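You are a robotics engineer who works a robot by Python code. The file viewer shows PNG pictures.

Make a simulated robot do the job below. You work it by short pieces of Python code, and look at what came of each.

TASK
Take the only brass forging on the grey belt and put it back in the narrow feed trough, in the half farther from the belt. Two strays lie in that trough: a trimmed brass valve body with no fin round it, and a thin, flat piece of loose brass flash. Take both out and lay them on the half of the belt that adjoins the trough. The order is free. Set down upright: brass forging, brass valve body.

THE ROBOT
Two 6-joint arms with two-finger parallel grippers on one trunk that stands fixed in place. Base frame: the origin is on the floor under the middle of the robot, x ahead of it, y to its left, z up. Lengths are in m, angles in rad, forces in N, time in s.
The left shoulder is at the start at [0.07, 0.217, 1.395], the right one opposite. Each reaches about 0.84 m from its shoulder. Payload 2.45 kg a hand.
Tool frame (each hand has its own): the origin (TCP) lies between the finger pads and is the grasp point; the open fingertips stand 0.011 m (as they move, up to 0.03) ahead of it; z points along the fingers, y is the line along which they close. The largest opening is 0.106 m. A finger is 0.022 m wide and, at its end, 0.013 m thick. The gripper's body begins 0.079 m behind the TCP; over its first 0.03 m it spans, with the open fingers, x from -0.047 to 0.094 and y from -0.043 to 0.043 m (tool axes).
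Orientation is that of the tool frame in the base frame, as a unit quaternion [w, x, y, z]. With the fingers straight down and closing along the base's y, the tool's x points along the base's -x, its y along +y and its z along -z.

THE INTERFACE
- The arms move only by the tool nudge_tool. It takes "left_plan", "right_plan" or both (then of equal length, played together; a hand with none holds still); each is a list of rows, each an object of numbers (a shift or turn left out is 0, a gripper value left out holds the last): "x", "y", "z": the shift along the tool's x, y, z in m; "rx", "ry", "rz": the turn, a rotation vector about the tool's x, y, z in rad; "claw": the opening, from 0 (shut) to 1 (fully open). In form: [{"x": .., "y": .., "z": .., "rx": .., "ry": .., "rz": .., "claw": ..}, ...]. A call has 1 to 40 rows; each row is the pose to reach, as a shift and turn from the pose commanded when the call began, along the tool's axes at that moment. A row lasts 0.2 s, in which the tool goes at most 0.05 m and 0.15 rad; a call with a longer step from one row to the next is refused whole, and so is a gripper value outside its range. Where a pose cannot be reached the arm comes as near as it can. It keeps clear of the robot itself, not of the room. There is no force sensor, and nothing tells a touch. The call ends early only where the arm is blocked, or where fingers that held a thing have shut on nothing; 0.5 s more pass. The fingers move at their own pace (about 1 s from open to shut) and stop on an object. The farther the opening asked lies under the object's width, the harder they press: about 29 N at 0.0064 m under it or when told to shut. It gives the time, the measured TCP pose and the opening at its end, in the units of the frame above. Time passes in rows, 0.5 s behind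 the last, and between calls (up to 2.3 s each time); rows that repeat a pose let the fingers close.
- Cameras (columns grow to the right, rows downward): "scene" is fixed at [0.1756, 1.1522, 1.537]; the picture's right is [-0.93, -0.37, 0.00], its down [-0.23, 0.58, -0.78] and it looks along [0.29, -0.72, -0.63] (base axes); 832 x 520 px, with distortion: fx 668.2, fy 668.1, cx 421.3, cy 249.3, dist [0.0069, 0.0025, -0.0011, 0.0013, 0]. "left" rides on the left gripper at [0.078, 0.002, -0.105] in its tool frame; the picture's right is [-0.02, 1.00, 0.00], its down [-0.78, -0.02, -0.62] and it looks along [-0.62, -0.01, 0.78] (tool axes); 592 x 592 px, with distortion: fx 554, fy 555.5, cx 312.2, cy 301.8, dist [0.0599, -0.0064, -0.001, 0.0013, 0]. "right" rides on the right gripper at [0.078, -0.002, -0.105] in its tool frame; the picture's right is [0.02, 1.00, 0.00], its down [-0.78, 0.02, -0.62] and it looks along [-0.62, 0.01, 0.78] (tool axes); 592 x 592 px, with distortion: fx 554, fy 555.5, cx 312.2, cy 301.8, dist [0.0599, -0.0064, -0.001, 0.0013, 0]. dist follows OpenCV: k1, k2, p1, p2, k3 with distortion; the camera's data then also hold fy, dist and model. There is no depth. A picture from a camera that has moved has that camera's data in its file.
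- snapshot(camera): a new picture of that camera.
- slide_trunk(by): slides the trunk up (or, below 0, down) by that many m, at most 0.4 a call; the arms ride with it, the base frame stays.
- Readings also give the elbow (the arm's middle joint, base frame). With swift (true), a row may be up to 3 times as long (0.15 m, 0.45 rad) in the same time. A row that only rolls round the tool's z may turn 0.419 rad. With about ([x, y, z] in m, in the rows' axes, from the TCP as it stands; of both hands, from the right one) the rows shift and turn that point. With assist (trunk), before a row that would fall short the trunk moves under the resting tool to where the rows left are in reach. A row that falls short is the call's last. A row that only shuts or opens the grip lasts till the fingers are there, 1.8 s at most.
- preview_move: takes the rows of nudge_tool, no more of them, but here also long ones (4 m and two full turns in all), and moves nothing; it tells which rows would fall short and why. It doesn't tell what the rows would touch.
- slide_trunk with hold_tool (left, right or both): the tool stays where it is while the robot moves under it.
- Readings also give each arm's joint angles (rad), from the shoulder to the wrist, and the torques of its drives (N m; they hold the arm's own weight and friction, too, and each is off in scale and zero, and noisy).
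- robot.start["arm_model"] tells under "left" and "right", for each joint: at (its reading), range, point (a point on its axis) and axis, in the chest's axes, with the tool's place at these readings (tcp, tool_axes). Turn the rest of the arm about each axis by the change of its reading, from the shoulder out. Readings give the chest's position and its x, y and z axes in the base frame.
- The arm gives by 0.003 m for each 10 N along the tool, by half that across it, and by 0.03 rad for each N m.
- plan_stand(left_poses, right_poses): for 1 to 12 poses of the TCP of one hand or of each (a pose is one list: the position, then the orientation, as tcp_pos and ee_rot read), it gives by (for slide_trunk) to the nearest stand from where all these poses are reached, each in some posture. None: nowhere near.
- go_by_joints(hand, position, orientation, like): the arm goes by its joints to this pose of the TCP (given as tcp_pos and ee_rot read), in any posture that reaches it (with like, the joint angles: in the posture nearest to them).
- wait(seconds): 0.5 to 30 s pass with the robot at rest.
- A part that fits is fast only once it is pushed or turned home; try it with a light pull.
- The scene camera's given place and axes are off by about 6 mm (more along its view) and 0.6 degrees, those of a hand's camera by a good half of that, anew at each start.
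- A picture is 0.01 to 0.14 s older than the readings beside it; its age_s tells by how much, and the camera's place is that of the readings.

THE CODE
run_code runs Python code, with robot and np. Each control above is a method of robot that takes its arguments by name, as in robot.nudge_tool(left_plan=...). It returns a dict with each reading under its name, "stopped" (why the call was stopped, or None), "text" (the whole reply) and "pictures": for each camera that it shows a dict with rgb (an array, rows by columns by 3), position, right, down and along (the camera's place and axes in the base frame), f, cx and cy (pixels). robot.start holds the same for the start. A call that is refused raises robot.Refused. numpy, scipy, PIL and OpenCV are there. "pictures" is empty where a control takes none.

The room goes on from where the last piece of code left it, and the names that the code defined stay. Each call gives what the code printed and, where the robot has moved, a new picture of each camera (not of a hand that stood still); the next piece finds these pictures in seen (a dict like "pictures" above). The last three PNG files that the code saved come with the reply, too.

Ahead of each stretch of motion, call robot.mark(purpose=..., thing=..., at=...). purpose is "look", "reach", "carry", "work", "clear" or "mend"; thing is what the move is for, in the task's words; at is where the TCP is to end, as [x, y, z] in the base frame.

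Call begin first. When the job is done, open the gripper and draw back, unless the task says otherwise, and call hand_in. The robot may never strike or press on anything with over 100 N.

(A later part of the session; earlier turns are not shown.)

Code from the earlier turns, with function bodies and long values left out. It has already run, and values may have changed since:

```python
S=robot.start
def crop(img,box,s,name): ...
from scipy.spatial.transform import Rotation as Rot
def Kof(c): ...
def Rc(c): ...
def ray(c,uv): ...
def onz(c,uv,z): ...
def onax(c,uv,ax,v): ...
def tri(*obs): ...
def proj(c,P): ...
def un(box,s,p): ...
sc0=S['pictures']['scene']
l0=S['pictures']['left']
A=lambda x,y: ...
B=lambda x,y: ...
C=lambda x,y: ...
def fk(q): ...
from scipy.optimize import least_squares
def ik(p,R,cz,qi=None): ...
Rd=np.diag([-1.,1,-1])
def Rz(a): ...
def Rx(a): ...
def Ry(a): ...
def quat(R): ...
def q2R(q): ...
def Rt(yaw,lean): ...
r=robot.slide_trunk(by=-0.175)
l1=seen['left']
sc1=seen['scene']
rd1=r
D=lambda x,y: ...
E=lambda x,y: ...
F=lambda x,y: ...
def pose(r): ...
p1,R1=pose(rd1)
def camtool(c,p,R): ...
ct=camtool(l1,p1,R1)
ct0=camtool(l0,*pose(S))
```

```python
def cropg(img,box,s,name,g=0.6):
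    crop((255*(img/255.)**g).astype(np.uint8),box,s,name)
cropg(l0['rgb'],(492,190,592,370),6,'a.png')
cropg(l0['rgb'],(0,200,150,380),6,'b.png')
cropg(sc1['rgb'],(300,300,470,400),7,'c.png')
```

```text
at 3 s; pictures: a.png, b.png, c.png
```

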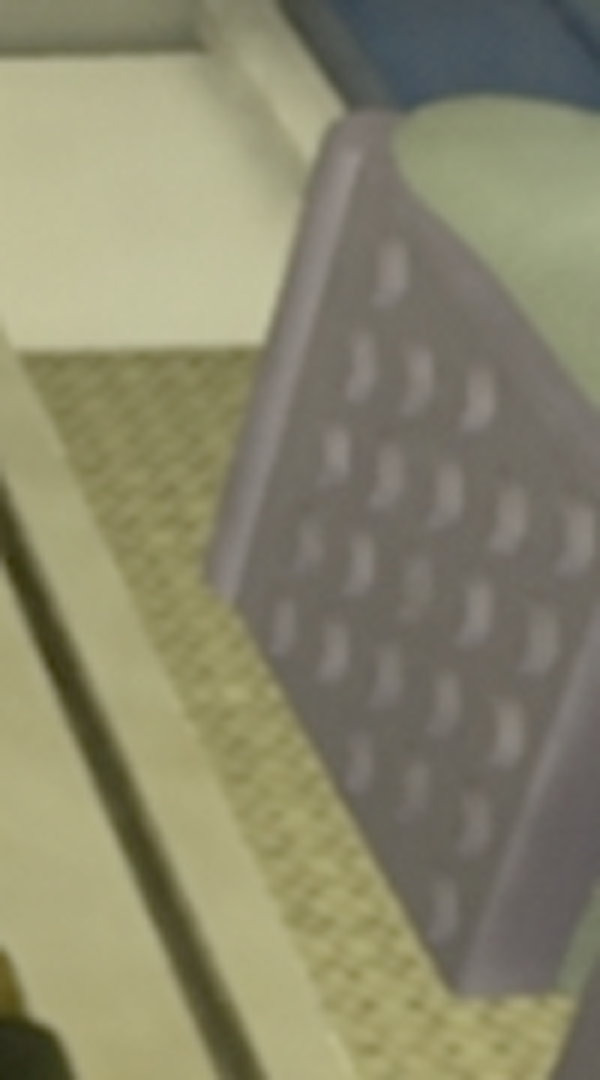

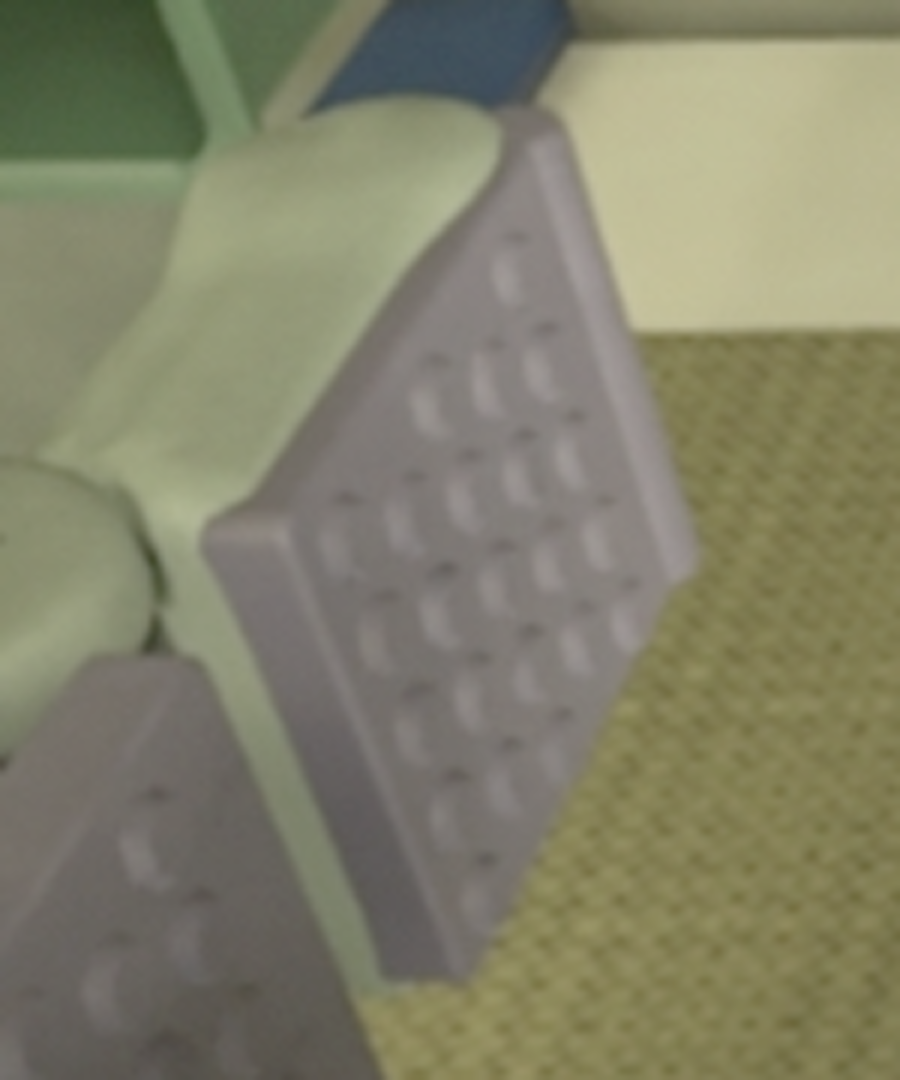

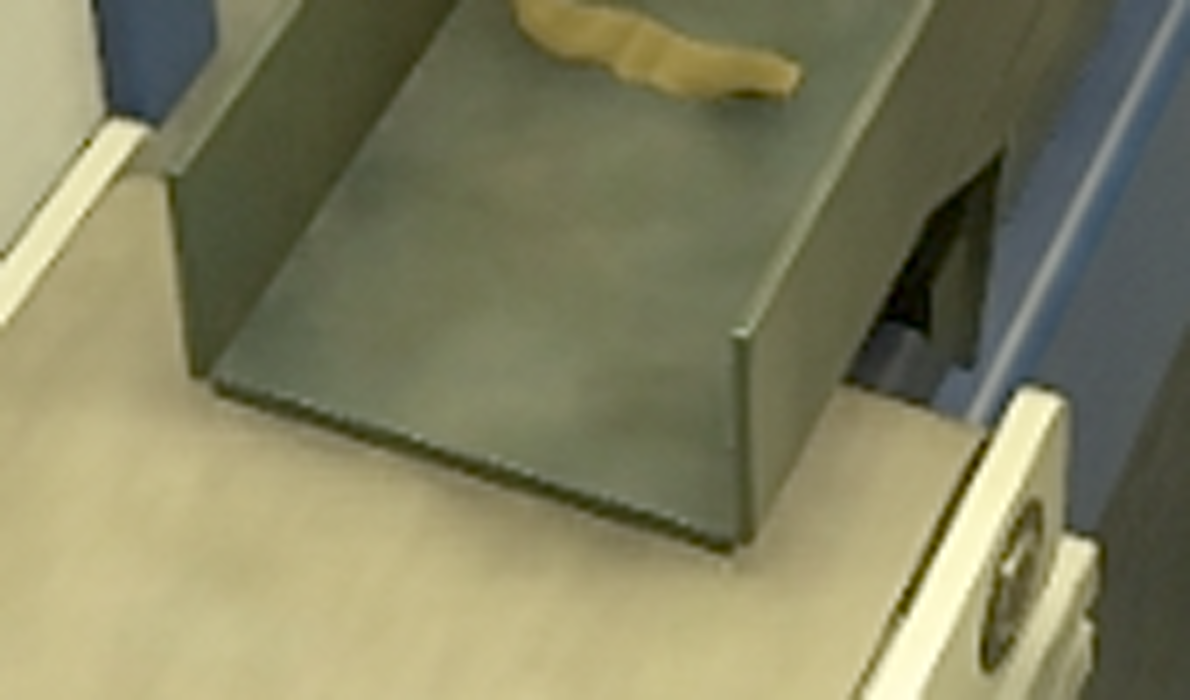

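```python
G=lambda x,y:un((492,190),6,(x,y)); H=lambda x,y:un((300,300),7,(x,y))
def orth(M):
    u,_,v=np.linalg.svd(M);return u@v
Rm0=orth((Rc(ct)+Rc(ct0))/2);pm0=np.array([0.0783,0.0018,-0.105])
views={'l0':l0,'l1':l1}
feats={
'boss':{'l0':C(284,188),'l1':D(222,599),'s':F(247,1029)},
'hexL':{'l0':C(245,381),'l1':D(160,839),'s':F(141,1002)},
'hexR':{'l0':C(329,380),'l1':D(288,838)},
'flin':{'l0':C(786,330),'l1':D(977,731),'s':A(428,676)},
'flin2':{'l0':C(917,324),'l1':D(1183,722),'s':A(399,712)},
'flc':{'l0':C(703,355),'l1':D(851,768),'s':A(437,644)},
'flp':{'l0':C(836,402),'l1':D(1055,829)},
'flend':{'l1':D(1073,273),'s':A(569,711)},
'led':{'l0':(504,386),'s':(206,233)},
'cable':{'l0':(453,279),'l1':(488,390)},
'trfar':{'l0':(23,114),'s':A(676,224)},
}
padpairs=[(E(510,275),G(392,272),None),(E(478,900),G(443,910),None),(E(468,980),G(455,993),(-.011,None)),(E(700,568),G(204,578),(-.0102,.0108)),(E(562,115),G(335,120),(.0106,.0108))]
scenetips=[('l1',(-.011,-.053,.011),F(378,598)),('l1',(.011,-.053,.011),F(467,614))]
def mk(base,p,R):
    d={k:v for k,v in base.items()};d['position']=p;d['right'],d['down'],d['along']=R.T;return d
def BA(verbose=True):
    vn=list(views);fn=list(feats)
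    cams0=dict(views,s=sc0)
    P0=np.array([tri(*[(cams0[k],uv) for k,uv in feats[f].items()])[0] for f in fn])
    def build(x):
        pm=pm0+x[:3];Rm=Rot.from_rotvec(x[3:6]).as_matrix()@Rm0
        cams={'s':mk(sc0,sc0['position']+x[6:9],Rot.from_rotvec(x[9:12]).as_matrix()@orth(Rc(sc0)))};tools={}
        for i,v in enumerate(vn):
            c=views[v];R=orth(Rc(c))@Rm0.T;p=c['position']-R@pm0
            e=x[12+6*i:18+6*i];p=p+e[:3];R=Rot.from_rotvec(e[3:]).as_matrix()@R
            tools[v]=(p,R);cams[v]=mk(c,p+R@pm,R@Rm)
        cams['t']=mk(l0,pm,Rm)
        k=12+6*len(vn)
        return cams,tools,x[k:k+3*len(fn)].reshape(-1,3),x[k+3*len(fn):].reshape(-1,2)
    def res(x):
        cams,tools,P,pp=build(x)
        r=[x[:3]/.003,x[3:6]/.005,x[6:9]/.007,x[9:12]/.009]
        for i in range(len(vn)):
            e=x[12+6*i:18+6*i];r+=[e[:3]/.0007,e[3:]/.0015]
        for f,p in zip(fn,P):
            for k,uv in feats[f].items(): r.append((proj(cams[k],p)[0]-uv)/.6)
        for (a,b,kn),v in zip(padpairs,pp):
            r.append((proj(cams['t'],[v[0],-.053,v[1]])[0]-a)/1.);r.append((proj(cams['t'],[v[0],.053,v[1]])[0]-b)/1.)
            if kn:
                r.append([(v[0]-kn[0])/.0007])
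                if kn[1] is not None:r.append([(v[1]-kn[1])/.001])
        for v,t,uv in scenetips:
            p,R=tools[v];r.append((proj(cams['s'],p+R@np.array(t))[0]-uv)/1.)
        return np.concatenate(r)
    x0=np.r_[np.zeros(12+6*len(vn)),P0.ravel(),np.zeros(2*len(padpairs))]
    o=least_squares(res,x0,x_scale=0.001,loss='soft_l1',f_scale=2)
    cams,tools,P,pp=build(o.x)
    if verbose:
        print('cost',o.cost,len(o.fun),'max',np.abs(o.fun).max(),'mount',o.x[:6],'scene',o.x[6:12])
        for f,p in zip(fn,P):print(f,p,{k:round(float(np.linalg.norm(proj(cams[k],p)[0]-uv)),1) for k,uv in feats[f].items()})
    return cams,tools,dict(zip(fn,P))
cams,tools,PP=BA()
s=cams['s']
for z in (0.904,0.907,0.91):
    print(z,[onz(s,p,z) for p in [A(676,224),H(213,378),H(735,540)]],onz(cams['l1'],D(400,862),z),onz(cams['l0'],C(400,437),z))
for z in (0.955,0.96,0.965):
    print(z,[onz(s,p,z) for p in [A(676,120),A(918,168),H(173,177),H(742,333)]],onz(cams['l1'],D(400,1122),z),onz(cams['l0'],C(400,547),z),onz(cams['l1'],D(400,91),z))
for z in (0.885,0.895):
    print(z,'boss',onz(s,B(497,455),z+0.033),'mouth',onz(s,B(627,615),z+0.014),'hex',onz(s,B(403,392),z+0.026))
```

```text
cost 13.183701563958978 107 max 2.4957164655396613 mount [-0.0021 -0.0018  0.0008 -0.0018 -0.0018  0.0017] scene [ 0.0023 -0.0031 -0.005  -0.0013  0.0055 -0.0052]
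boss [0.4387 0.4405 0.9343] {'l0': 0.6, 'l1': 0.3, 's': 0.5}
hexL [0.4698 0.4335 0.9281] {'l0': 0.1, 'l1': 0.0, 's': 0.1}
hexR [0.4701 0.4478 0.928 ] {'l0': 0.1, 'l1': 0.1}
flin [0.4711 0.5293 0.906 ] {'l0': 0.2, 'l1': 0.1, 's': 0.5}
flin2 [0.4702 0.552  0.9075] {'l0': 0.4, 'l1': 0.6, 's': 0.9}
flc [0.4742 0.5148 0.9082] {'l0': 0.1, 'l1': 0.2, 's': 0.7}
flp [0.4825 0.5395 0.9098] {'l0': 0.6, 'l1': 0.4}
flend [0.4192 0.5278 0.9063] {'l1': 0.1, 's': 0.5}
led [0.7036 0.5946 0.9821] {'l0': 0.2, 's': 0.3}
cable [0.7351 0.594  0.7825] {'l0': 0.9, 'l1': 0.6}
trfar [0.4897 0.2199 0.9012] {'l0': 0.1, 's': 0.2}
0.904 [array([0.4887, 0.2239, 0.904 ]), array([0.4884, 0.6637, 0.904 ]), array([0.3876, 0.6634, 0.904 ])] [0.4884 0.4629 0.904 ] [0.4885 0.4616 0.904 ]
0.907 [array([0.4872, 0.2283, 0.907 ]), array([0.4869, 0.6661, 0.907 ]), array([0.3866, 0.6657, 0.907 ])] [0.4865 0.4625 0.907 ] [0.4875 0.4614 0.907 ]
0.91 [array([0.4857, 0.2327, 0.91  ]), array([0.4854, 0.6684, 0.91  ]), array([0.3856, 0.668 , 0.91  ])] [0.4847 0.4622 0.91  ] [0.4864 0.4613 0.91  ]
0.955 [array([0.4905, 0.2237, 0.955 ]), array([0.386 , 0.2225, 0.955 ]), array([0.4909, 0.6648, 0.955 ]), array([0.3865, 0.6617, 0.955 ])] [0.4891 0.4587 0.955 ] [0.4886 0.459  0.955 ] [0.3878 0.4542 0.955 ]
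0.96 [array([0.4878, 0.2317, 0.96  ]), array([0.3842, 0.2306, 0.96  ]), array([0.4882, 0.669 , 0.96  ]), array([0.3847, 0.6659, 0.96  ])] [0.4851 0.4582 0.96  ] [0.4866 0.4587 0.96  ] [0.3866 0.4538 0.96  ]
0.965 [array([0.4851, 0.2398, 0.965 ]), array([0.3824, 0.2386, 0.965 ]), array([0.4855, 0.6732, 0.965 ]), array([0.3829, 0.6701, 0.965 ])] [0.4811 0.4576 0.965 ] [0.4845 0.4584 0.965 ] [0.3854 0.4533 0.965 ]
0.885 boss [0.4199 0.7631 0.918 ] mouth [0.3896 0.7737 0.899 ] hex [0.4455 0.7526 0.911 ]
0.895 boss [0.416  0.7694 0.928 ] mouth [0.3863 0.7796 0.909 ] hex [0.4412 0.759  0.921 ]
at 3 s; pictures: none, as the robot has not moved
```

```python
from scipy.spatial.transform import Slerp
from scipy.interpolate import PchipInterpolator
from scipy.ndimage import gaussian_filter1d
cmd={'p':np.array([0.4197,0.4378,1.036]),'R':Rd.copy(),'claw':1.0}
def path(wps,vmax=0.04,wmax=0.12,smooth=0.04,ramp=3):
    """wps: list of (p,R,claw or None); returns world samples with eased timing"""
    P=[cmd['p']]+[np.array(w[0],float) for w in wps];Rs=[cmd['R']]+[w[1] for w in wps];Cl=[cmd['claw']]
    for w in wps:Cl.append(Cl[-1] if w[2] is None else w[2])
    vs=[w[3] if len(w)>3 else vmax for w in wps]
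    d=[max(np.linalg.norm(P[i+1]-P[i])/vs[i],Rot.from_matrix(Rs[i].T@Rs[i+1]).magnitude()/wmax,abs(Cl[i+1]-Cl[i])/0.18,1e-3) for i in range(len(wps))]
    t=np.r_[0,np.cumsum(d)];T=t[-1]
    fp=PchipInterpolator(t,np.array(P));sl=Slerp(t,Rot.from_matrix(np.array(Rs)))
    n=int(np.ceil(T+ramp-1))
    v=np.minimum(1,np.minimum(np.arange(1,n+1)/ramp,np.arange(n,0,-1)/ramp));u=np.clip(np.cumsum(v)/v.sum()*T,0,T)
    return [(fp(x),sl(x).as_matrix(),float(np.interp(x,t,Cl))) for x in u]
def rows(sm):
    out=[]
    for p,R,c in sm:
        d=cmd['R'].T@(p-cmd['p']);w=Rot.from_matrix(cmd['R'].T@R).as_rotvec()
        out.append(dict(zip(['x','y','z','rx','ry','rz','claw'],map(float,[*d,*w,c]))))
    return out
def go(sm,**kw):
    r=robot.nudge_tool(left_plan=rows(sm),**kw)
    cmd['p'],cmd['R'],cmd['claw']=np.array(sm[-1][0]),sm[-1][1],sm[-1][2]
    p,R=pose(r)
    print('stopped',r['stopped'],'| t',r['time'],'p',p,'err',p-cmd['p'],'rot err',Rot.from_matrix(R@cmd['R'].T).as_rotvec(),'w',r['left_grip_width'])
    print('  q',r['left_joint angles'],'tau',r['left_joint torques'],'chest',r['chest position'])
    if r['stopped']:print(r['text'])
    return r
def check(sm,cz=1.2206):
    q=None
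    for p,R,c in sm:
        q,e,pts=ik(p,R,cz,q);print(p,round(c,2),q.round(2),round(e,4),pts[3].round(2))
    print(robot.preview_move(left_plan=rows(sm))['text'])
Rf=Rt(69,12)
sm=path([((0.42,0.60,1.03),Rt(36,5),None),((0.412,0.7485,0.995),Rf,None)])
check(sm)
```

```text
[0.4197 0.4473 1.036 ] 1.0 [ 0.23  1.36  0.    1.85  1.43 -1.85  0.32] 0.0 [0.11 0.51 1.17]
[0.4198 0.4664 1.0358] 1.0 [ 0.09  1.57  0.    1.81  1.58 -1.65  0.35] 0.0004 [0.1  0.51 1.22]
[0.4199 0.4949 1.0351] 1.0 [ 0.09  1.57  0.    1.73  1.57 -1.65  0.38] 0.0044 [0.1  0.51 1.22]
[0.42   0.5234 1.0341] 1.0 [ 0.09  1.57  0.    1.65  1.56 -1.64  0.4 ] 0.0068 [0.1  0.51 1.22]
[0.42   0.5517 1.0328] 1.0 [ 0.08  1.57  0.    1.56  1.54 -1.63  0.43] 0.0076 [0.1  0.51 1.22]
[0.42   0.5801 1.0312] 1.0 [ 0.08  1.57  0.    1.48  1.53 -1.61  0.46] 0.0067 [0.1  0.51 1.22]
[0.42   0.6083 1.0294] 1.0 [ 0.07  1.57  0.    1.4   1.51 -1.58  0.49] 0.0045 [0.1  0.51 1.22]
[0.4193 0.6365 1.0256] 1.0 [ 0.06  1.57  0.    1.33  1.49 -1.54  0.53] 0.0015 [0.1  0.51 1.22]
[0.4181 0.6646 1.0199] 1.0 [ 0.23  1.43  0.    1.25  1.28 -1.63  0.54] 0.0 [0.11 0.51 1.19]
[0.4163 0.6926 1.0125] 1.0 [ 0.36  1.32  0.    1.14  1.1  -1.67  0.54] 0.0 [0.12 0.5  1.16]
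[0.4142 0.7206 1.0041] 1.0 [ 0.5   1.24  0.    1.01  0.93 -1.67  0.53] 0.0 [0.14 0.5  1.15]
[0.4128 0.7392 0.9981] 1.0 [ 0.59  1.19  0.    0.91  0.82 -1.65  0.52] 0.0 [0.16 0.49 1.15]
[0.412  0.7485 0.995 ] 1.0 [ 0.65  1.17  0.    0.85  0.75 -1.64  0.51] 0.0 [0.16 0.49 1.15]
left hand would fall short: row 2, 3, 4, 5, 6, 7, 8, 9, 10, 11, 12, 13 (row 2: the arm can't take that pose from this posture; short by 0.013 m and 0.052 rad; another posture of the arm reaches the last pose; with assist the robot looks for a place from which the rows are in reach)
at 3 s; pictures: scene
```

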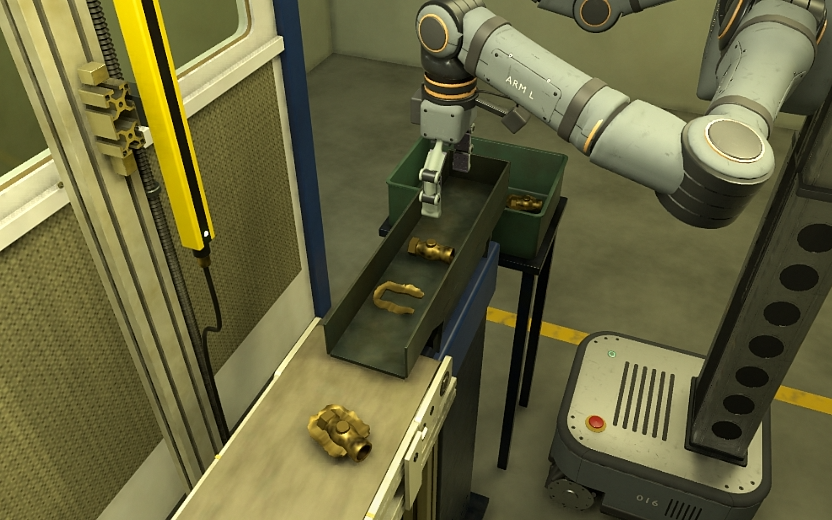

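```python
sm=path([((0.447,0.56,1.03),Rt(28,2),None),((0.412,0.7485,0.995),Rf,None)])
check(sm)
```

```text
[0.4232 0.447  1.036 ] 1.0 [ 0.28  1.28  0.    1.84  1.37 -1.92  0.31] 0.0 [0.12 0.5  1.15]
[0.4297 0.4653 1.0356] 1.0 [ 0.31  1.26  0.    1.77  1.32 -1.93  0.32] 0.0 [0.13 0.5  1.14]
[0.4379 0.493  1.0344] 1.0 [ 0.36  1.23  0.    1.68  1.26 -1.95  0.33] 0.0 [0.13 0.5  1.14]
[0.4438 0.5209 1.0328] 1.0 [ 0.4   1.2   0.    1.58  1.2  -1.95  0.34] 0.0 [0.14 0.49 1.13]
[0.4467 0.5488 1.0308] 1.0 [ 0.44  1.19  0.    1.48  1.14 -1.94  0.35] 0.0 [0.14 0.49 1.13]
[0.4468 0.577  1.0285] 1.0 [ 0.45  1.2   0.    1.4   1.1  -1.91  0.38] 0.0 [0.14 0.49 1.14]
[0.4454 0.6052 1.0252] 1.0 [ 0.46  1.2   0.    1.33  1.06 -1.87  0.4 ] 0.0 [0.14 0.49 1.14]
[0.4426 0.6336 1.0207] 1.0 [ 0.48  1.21  0.    1.25  1.01 -1.83  0.43] 0.0 [0.14 0.49 1.14]
[0.438  0.6621 1.0154] 1.0 [ 0.51  1.2   0.    1.16  0.96 -1.79  0.46] 0.0 [0.15 0.49 1.14]
[0.4316 0.6908 1.0093] 1.0 [ 0.54  1.19  0.    1.07  0.9  -1.74  0.48] 0.0 [0.15 0.49 1.14]
[0.423  0.7196 1.0024] 1.0 [ 0.59  1.18  0.    0.97  0.83 -1.69  0.5 ] 0.0 [0.16 0.49 1.14]
[0.4159 0.7388 0.9975] 1.0 [ 0.63  1.17  0.    0.89  0.78 -1.66  0.51] 0.0 [0.16 0.49 1.15]
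[0.412  0.7485 0.995 ] 1.0 [ 0.65  1.17  0.    0.85  0.75 -1.64  0.51] 0.0 [0.16 0.49 1.15]
every row is in reach
at 3 s; pictures: scene
```

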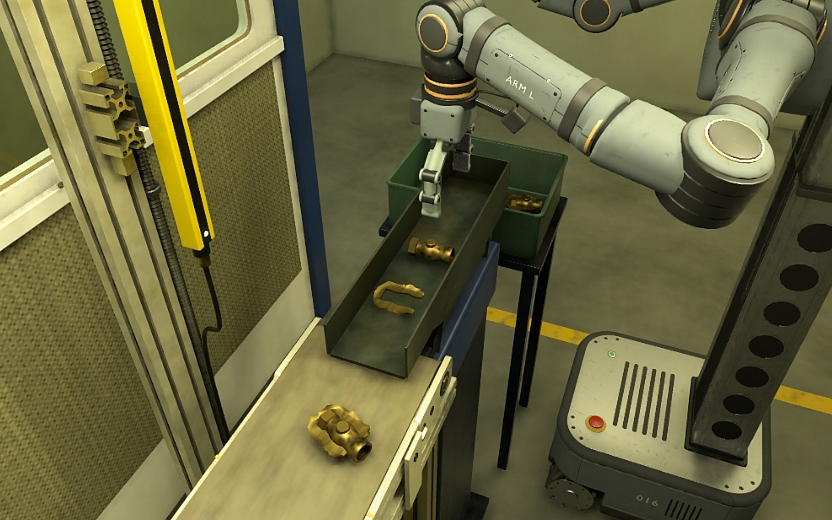

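```python
robot.mark(purpose="reach",thing="brass forging",at=[0.418,0.765,0.912])
rd2=go(sm)
```

```text
stopped None | t 7.0 p [0.4106 0.7485 0.9961] err [-0.0014  0.      0.0011] rot err [-0.0029  0.0033  0.0009] w 0.106
  q [0.593, 1.204, 0.0, 0.89, 0.815, -1.644, 0.536] tau [6.6, 13.03, -0.94, 5.24, -0.14, 0.27, -0.01] chest [0.0039, 0.0023, 1.2199]
at 7 s; pictures: scene, left
```

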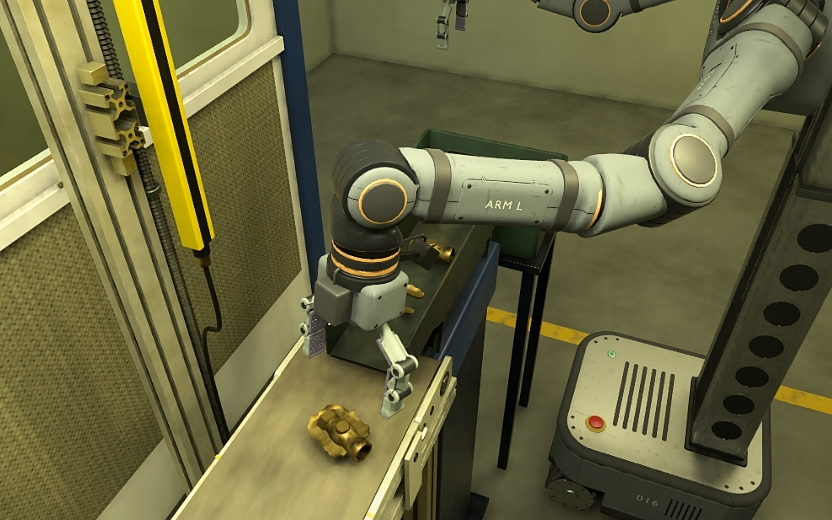

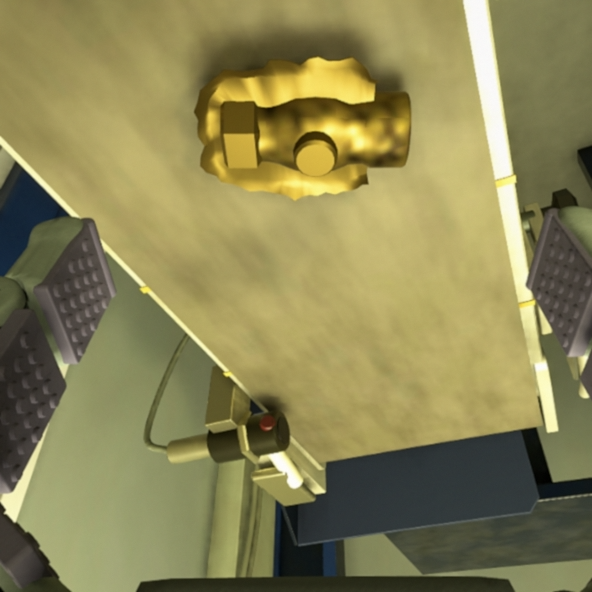

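```python
l2=seen['left'];sc2=seen['scene']
crop(l2['rgb'],(180,40,430,220),5,'a.png')
crop(sc2['rgb'],(285,280,445,480),6,'b.png')
crop(sc2['rgb'],(170,430,400,520),5,'c.png')
```

```text
at 7 s; pictures: a.png, b.png, c.png
```

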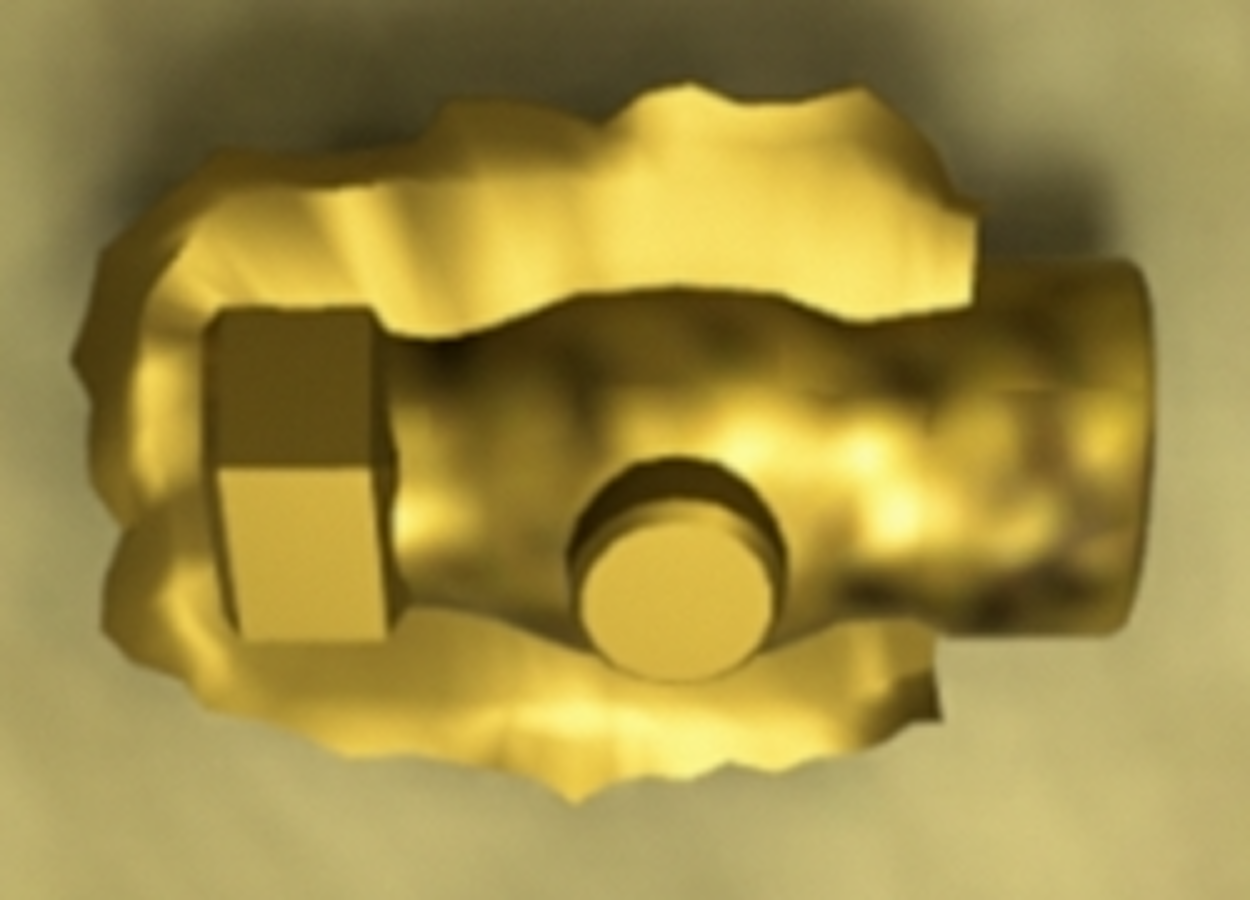

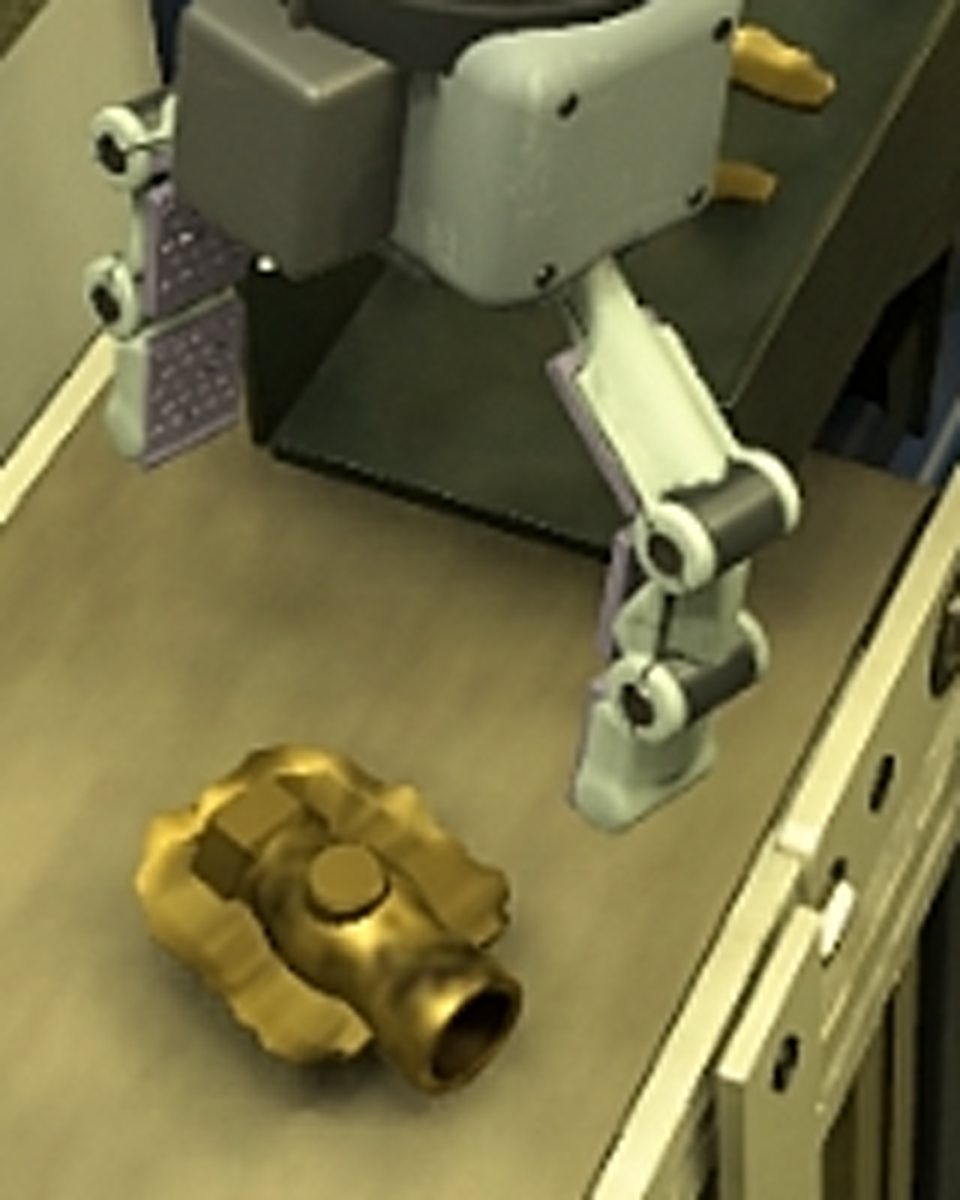

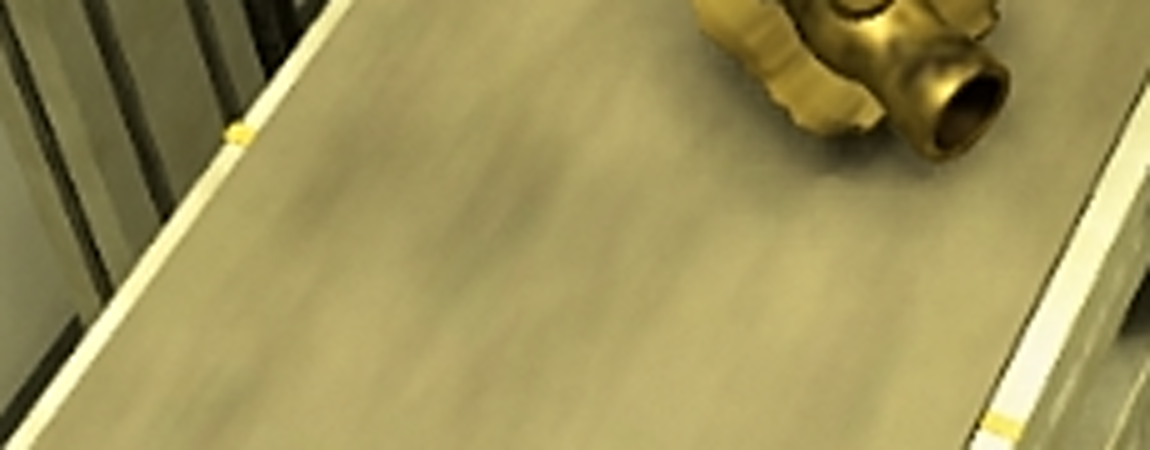

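```python
I=lambda x,y:un((180,40),5,(x,y)); J=lambda x,y:un((285,280),6,(x,y)); K=lambda x,y:un((170,430),5,(x,y))
views['l2']=l2
feats.update({'fboss':{'l2':I(677,599),'s':J(347,876)},
'fhex1':{'l2':I(220,468),'s':J(270,781)},'fhex2':{'l2':I(370,468),'s':J(299,811)},'fhex3':{'l2':I(243,640),'s':J(213,820)},'fhex4':{'l2':I(386,639),'s':J(243,850)},
'ffin':{'l2':I(690,84),'s':J(411,785)},
'mk1':{'l2':(505.5,180.5),'s':K(1002,427)},'mk2':{'l2':(145,290),'s':K(239,133)}})
scenetips+= [('l2',(-.011,-.053,.011),J(146,470)),('l2',(.011,-.053,.011),J(240,420))]
cams,tools,PP=BA()
c=cams['l2'];zb=PP['fboss'][2]
za=zb-0.017
for n,uv in [('mouth',I(1152,440)),('mouth top',I(1135,260)),('mouth bot',I(1115,636)),('fin end',I(72,358)),('fin end2',I(88,460)),('fin end3',I(103,615)),('fin a',I(865,88)),('fin b',I(577,803)),('hexc',I(205,315)),('neckfin',I(972,303))]:
    print(n,onz(c,uv,za))
for uv in [(327,462),(541,427),(463,0),(3,138)]:print('belt',onz(c,uv,zb-0.031))
```

```text
cost 51.72503964984623 149 max 19.729776662402593 mount [-0.0021 -0.0019  0.0011 -0.0025 -0.0014  0.0012] scene [ 0.0015 -0.0034 -0.0051 -0.0013  0.0055 -0.0043]
boss [0.4384 0.4406 0.9343] {'l0': 0.5, 'l1': 0.3, 's': 0.4}
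hexL [0.4696 0.4337 0.9281] {'l0': 0.1, 'l1': 0.1, 's': 0.1}
hexR [0.4699 0.4479 0.9279] {'l0': 0.1, 'l1': 0.1}
flin [0.4708 0.5294 0.906 ] {'l0': 0.2, 'l1': 0.1, 's': 0.5}
flin2 [0.4699 0.552  0.9075] {'l0': 0.4, 'l1': 0.6, 's': 0.8}
flc [0.4739 0.5149 0.9082] {'l0': 0.1, 'l1': 0.2, 's': 0.7}
flp [0.4822 0.5396 0.9097] {'l0': 0.6, 'l1': 0.4}
flend [0.4189 0.5278 0.9063] {'l1': 0.1, 's': 0.5}
led [0.7033 0.5948 0.9819] {'l0': 0.2, 's': 0.4}
cable [0.7346 0.5942 0.7825] {'l0': 0.9, 'l1': 0.6}
trfar [0.4894 0.2204 0.9015] {'l0': 0.1, 's': 0.3}
fboss [0.4172 0.7672 0.9242] {'l2': 0.1, 's': 0.3}
fhex1 [0.4433 0.7496 0.9184] {'l2': 0.2, 's': 0.9}
fhex2 [0.4341 0.7536 0.9181] {'l2': 0.0, 's': 0.0}
fhex3 [0.4483 0.7619 0.9192] {'l2': 0.2, 's': 0.7}
fhex4 [0.439  0.7659 0.919 ] {'l2': 0.1, 's': 0.2}
ffin [0.4043 0.7371 0.9194] {'l2': 0.3, 's': 11.8}
mk1 [0.3549 0.8329 0.8893] {'l2': 0.0, 's': 0.0}
mk2 [0.5401 0.8327 0.8891] {'l2': 0.1, 's': 0.1}
mouth [0.3853 0.7794 0.9072]
mouth top [0.3829 0.7656 0.9072]
mouth bot [0.392  0.7948 0.9072]
fin end [0.4531 0.7442 0.9072]
fin end2 [0.4563 0.7516 0.9072]
fin end3 [0.4623 0.7634 0.9072]
fin a [0.396  0.7474 0.9072]
fin b [0.4364 0.7937 0.9072]
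hexc [0.443  0.7449 0.9072]
neckfin [0.394  0.7643 0.9072]
belt [0.5262 1.0639 0.8932]
belt [0.3612 1.0672 0.8932]
belt [0.3592 0.7508 0.8932]
belt [0.5334 0.7336 0.8932]
at 7 s; pictures: none, as the robot has not moved
```

```python
del feats['ffin']
Rf=Rt(68,12);pf=np.array([0.4205,0.7630,0.9200])
sm=path([(pf,Rf,None)],vmax=0.025)
sm.append((pf,Rf,0.0))
pv=robot.preview_move(left_plan=rows(sm))['text'];print(pv)
if 'every row' in pv:
    robot.mark(purpose="reach",thing="brass forging",at=pf.tolist())
    rd3=go(sm)
```

```text
every row is in reach
stopped None | t 9.5 p [0.4189 0.7612 0.9208] err [-0.0016 -0.0018  0.0008] rot err [-0.0026  0.0023 -0.0007] w 0.0745
  q [0.665, 1.079, 0.0, 0.668, 0.688, -1.471, 0.419] tau [6.13, 11.85, -0.91, 5.32, -0.3, -0.33, 0.09] chest [0.0043, 0.0022, 1.2199]
at 10 s; pictures: scene, left
```

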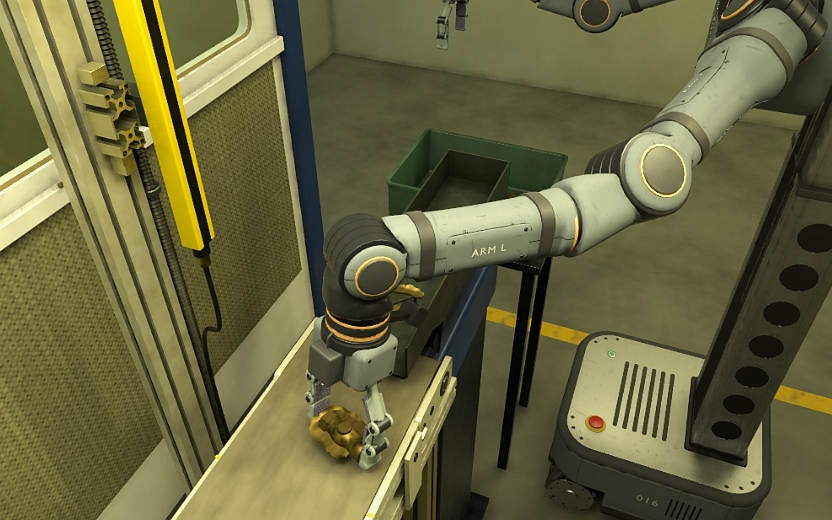

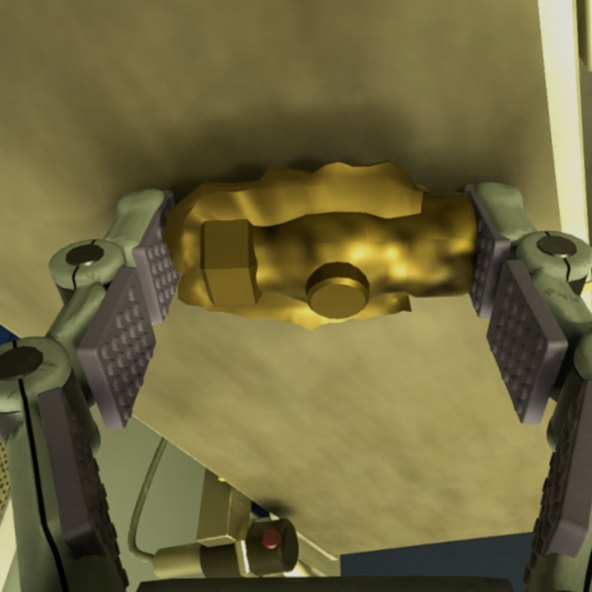

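```python
l3=seen['left'];sc3=seen['scene']
cropg(l3['rgb'],(110,150,530,350),3,'a.png',0.7)
ctm=cams['t']
for uv,sg in [((172,191),-1),((467,185.5),1)]:
    print(onax(ctm,uv,1,sg*0.0373),onax(ctm,uv,0,0.0106))
pt=np.array([0.434,0.325,0.9315])
sm=path([((0.422,0.752,0.985),Rt(66,11),None,0.03),((0.45,0.64,1.012),Rt(46,7),None),((0.46,0.46,1.005),Rt(15,6),None),((0.44,0.335,0.992),Rt(1,11),None),((0.434,0.325,0.95),Rt(0,12),None,0.025)])
check(sm)
```

```text
[ 0.0103 -0.0373  0.0253] [ 0.0106 -0.0371  0.0247]
[0.011  0.0373 0.0233] [0.0106 0.0376 0.0242]
[0.4205 0.7627 0.9323] 0.0 [ 0.79  1.05  0.    0.58  0.59 -1.47  0.37] 0.0 [0.2  0.47 1.14]
[0.4208 0.7605 0.9551] 0.0 [ 0.8   1.07  0.    0.63  0.59 -1.53  0.37] 0.0 [0.19 0.48 1.14]
[0.4217 0.7541 0.9808] 0.0 [ 0.8   1.09  0.    0.7   0.61 -1.61  0.38] 0.0 [0.19 0.48 1.15]
[0.4262 0.737  0.9949] 0.0 [ 0.75  1.11  0.    0.8   0.69 -1.67  0.35] 0.0 [0.18 0.48 1.14]
[0.4378 0.6975 1.0058] 0.0 [ 0.63  1.14  0.    0.99  0.82 -1.74  0.39] 0.0 [0.17 0.49 1.14]
[0.4483 0.6522 1.0116] 0.0 [ 0.53  1.17  0.    1.17  0.94 -1.79  0.43] 0.0 [0.15 0.49 1.14]
[0.4524 0.6136 1.0118] 0.0 [ 0.42  1.21  0.    1.32  1.06 -1.79  0.46] 0.0 [0.14 0.49 1.14]
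[0.4555 0.5748 1.0108] 0.0 [ 0.34  1.24  0.    1.46  1.15 -1.77  0.48] 0.0 [0.13 0.5  1.14]
[0.4579 0.5357 1.0091] 0.0 [ 0.3   1.24  0.    1.58  1.19 -1.78  0.48] 0.0 [0.13 0.5  1.14]
[0.4595 0.4965 1.0071] 0.0 [ 0.29  1.2   0.    1.68  1.18 -1.81  0.47] 0.0 [0.13 0.49 1.13]
[0.46   0.4577 1.0049] 0.0 [ 0.31  1.13  0.    1.78  1.15 -1.86  0.44] 0.0 [0.14 0.48 1.11]
[0.456  0.4126 1.0024] 0.0 [ 0.28  1.08  0.    1.91  1.13 -1.88  0.49] 0.0 [0.14 0.48 1.09]
[0.4482 0.3671 0.9989] 0.0 [ 0.27  0.98  0.    2.04  1.06 -1.93  0.52] 0.0 [0.14 0.46 1.07]
[0.441  0.3376 0.9935] 0.0 [ 0.24  0.91  0.    2.13  1.01 -1.95  0.5 ] 0.0 [0.14 0.45 1.05]
[0.4369 0.3286 0.9788] 0.0 [ 0.18  0.9   0.    2.16  0.98 -1.91  0.49] 0.0 [0.13 0.45 1.05]
[0.4349 0.3255 0.9602] 0.0 [ 0.13  0.89  0.    2.17  0.94 -1.86  0.48] 0.0 [0.12 0.45 1.04]
[0.434 0.325 0.95 ] 0.0 [ 0.1   0.89  0.    2.17  0.92 -1.83  0.47] 0.0 [0.12 0.45 1.04]
every row is in reach
at 12 s; pictures: scene, a.png
```

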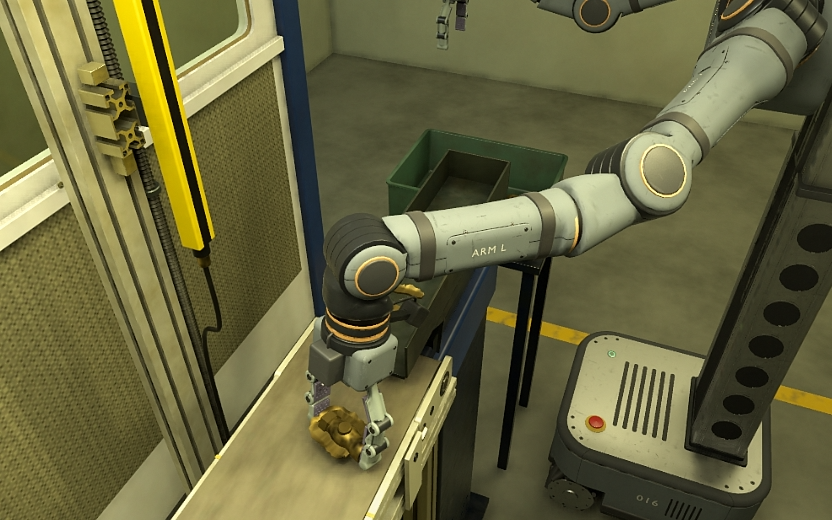

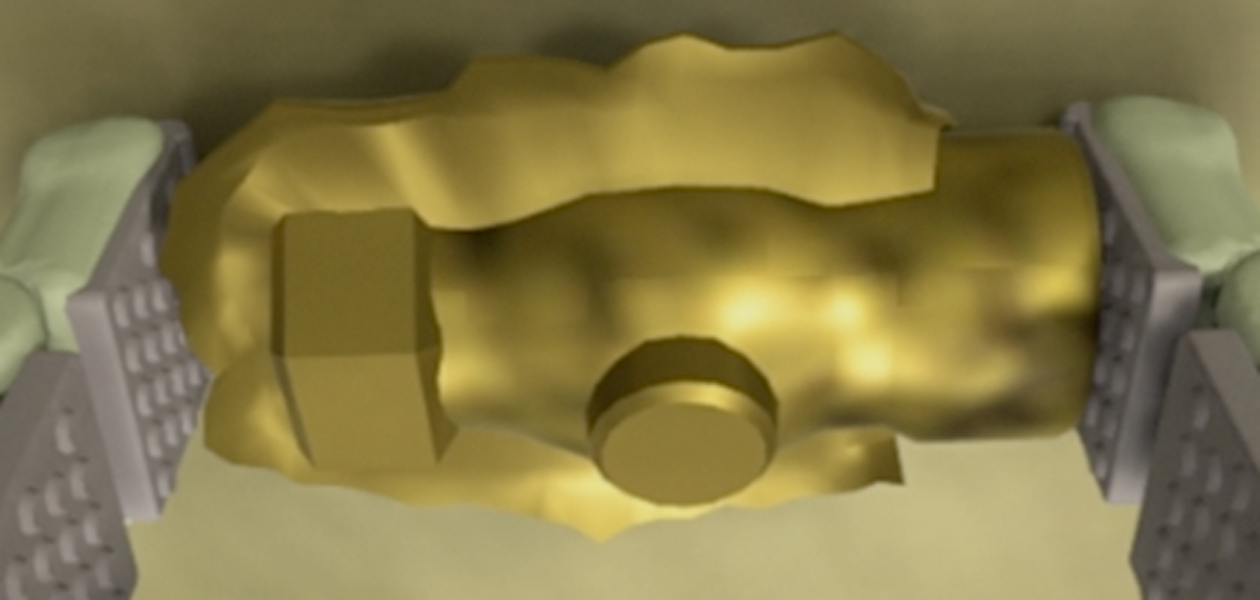

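```python
robot.mark(purpose="carry",thing="brass forging",at=pt.tolist())
rd4=go(sm)
```

```text
stopped None | t 15.6 p [0.4323 0.3233 0.9495] err [-0.0017 -0.0017 -0.0005] rot err [-0.0002  0.0031  0.002 ] w 0.0745
  q [0.086, 0.908, 0.0, 2.192, 0.942, -1.829, 0.497] tau [6.74, 7.55, -0.92, 5.31, -0.32, 0.42, 0.07] chest [0.0052, 0.0005, 1.2201]
at 16 s; pictures: scene, left
```

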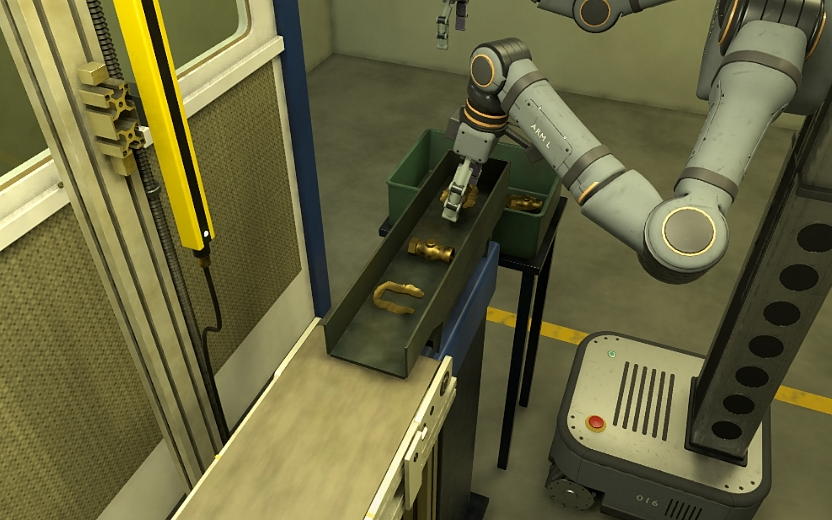

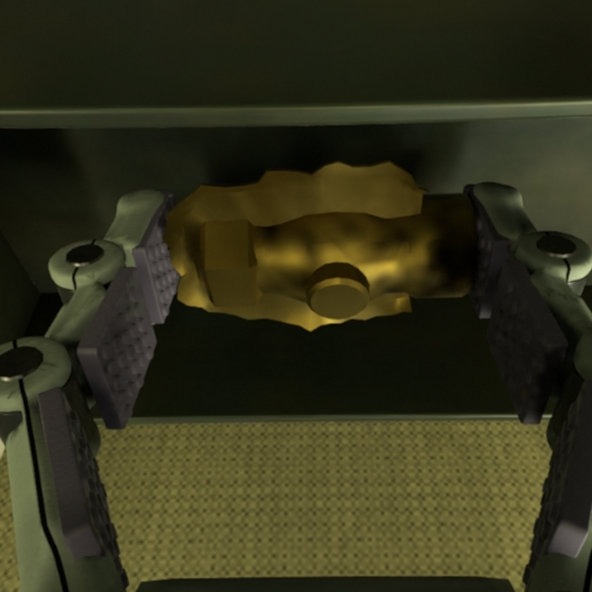

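```python
l4=seen['left'];sc4=seen['scene']
cropg(l4['rgb'],(0,220,120,340),6,'a.png',0.45)
cropg(l0['rgb'],(0,60,120,180),6,'b.png',0.45)
views['l4']=l4
feats['trfar']['l4']=(40,293)
cams,tools,PP=BA()
for z in (0.953,0.955): print([onz(cams[k],uv,z) for k,uv in [('l4',(300,123)),('l4',(300,416)),('l1',D(400,91)),('l1',D(400,1122))]])
```

```text
cost 15.600221637419297 153 max 2.6082194124659295 mount [-0.002  -0.0018  0.0012 -0.002  -0.0024  0.0016] scene [ 0.0019 -0.002  -0.008  -0.005   0.0045 -0.0051]
boss [0.4385 0.4405 0.9349] {'l0': 0.5, 'l1': 0.2, 's': 0.5}
hexL [0.4696 0.4335 0.9288] {'l0': 0.1, 'l1': 0.1, 's': 0.1}
hexR [0.47   0.4477 0.9284] {'l0': 0.1, 'l1': 0.1}
flin [0.4709 0.5291 0.9065] {'l0': 0.2, 'l1': 0.1, 's': 0.5}
flin2 [0.4701 0.5517 0.9079] {'l0': 0.4, 'l1': 0.6, 's': 0.8}
flc [0.474  0.5146 0.9087] {'l0': 0.1, 'l1': 0.2, 's': 0.7}
flp [0.4823 0.5393 0.9103] {'l0': 0.6, 'l1': 0.4}
flend [0.4191 0.5276 0.9068] {'l1': 0.1, 's': 0.5}
led [0.7031 0.5945 0.9824] {'l0': 0.2, 's': 0.3}
cable [0.7344 0.5937 0.7835] {'l0': 0.9, 'l1': 0.6}
trfar [0.4886 0.2218 0.9045] {'l0': 0.2, 's': 0.4, 'l4': 0.1}
fboss [0.4171 0.7671 0.9244] {'l2': 0.0, 's': 0.1}
fhex1 [0.4431 0.7495 0.9185] {'l2': 0.2, 's': 0.7}
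fhex2 [0.434  0.7535 0.9182] {'l2': 0.1, 's': 0.2}
fhex3 [0.4482 0.7618 0.9193] {'l2': 0.2, 's': 0.5}
fhex4 [0.4389 0.7658 0.9191] {'l2': 0.1, 's': 0.3}
mk1 [0.3549 0.8327 0.8896] {'l2': 0.1, 's': 0.2}
mk2 [0.5398 0.8323 0.8895] {'l2': 0.1, 's': 0.1}
[array([0.3899, 0.3195, 0.953 ]), array([0.4931, 0.3159, 0.953 ]), array([0.3884, 0.4544, 0.953 ]), array([0.4907, 0.459 , 0.953 ])]
[array([0.3887, 0.3196, 0.955 ]), array([0.4893, 0.316 , 0.955 ]), array([0.3879, 0.4542, 0.955 ]), array([0.4891, 0.4587, 0.955 ])]
at 16 s; pictures: a.png, b.png
```

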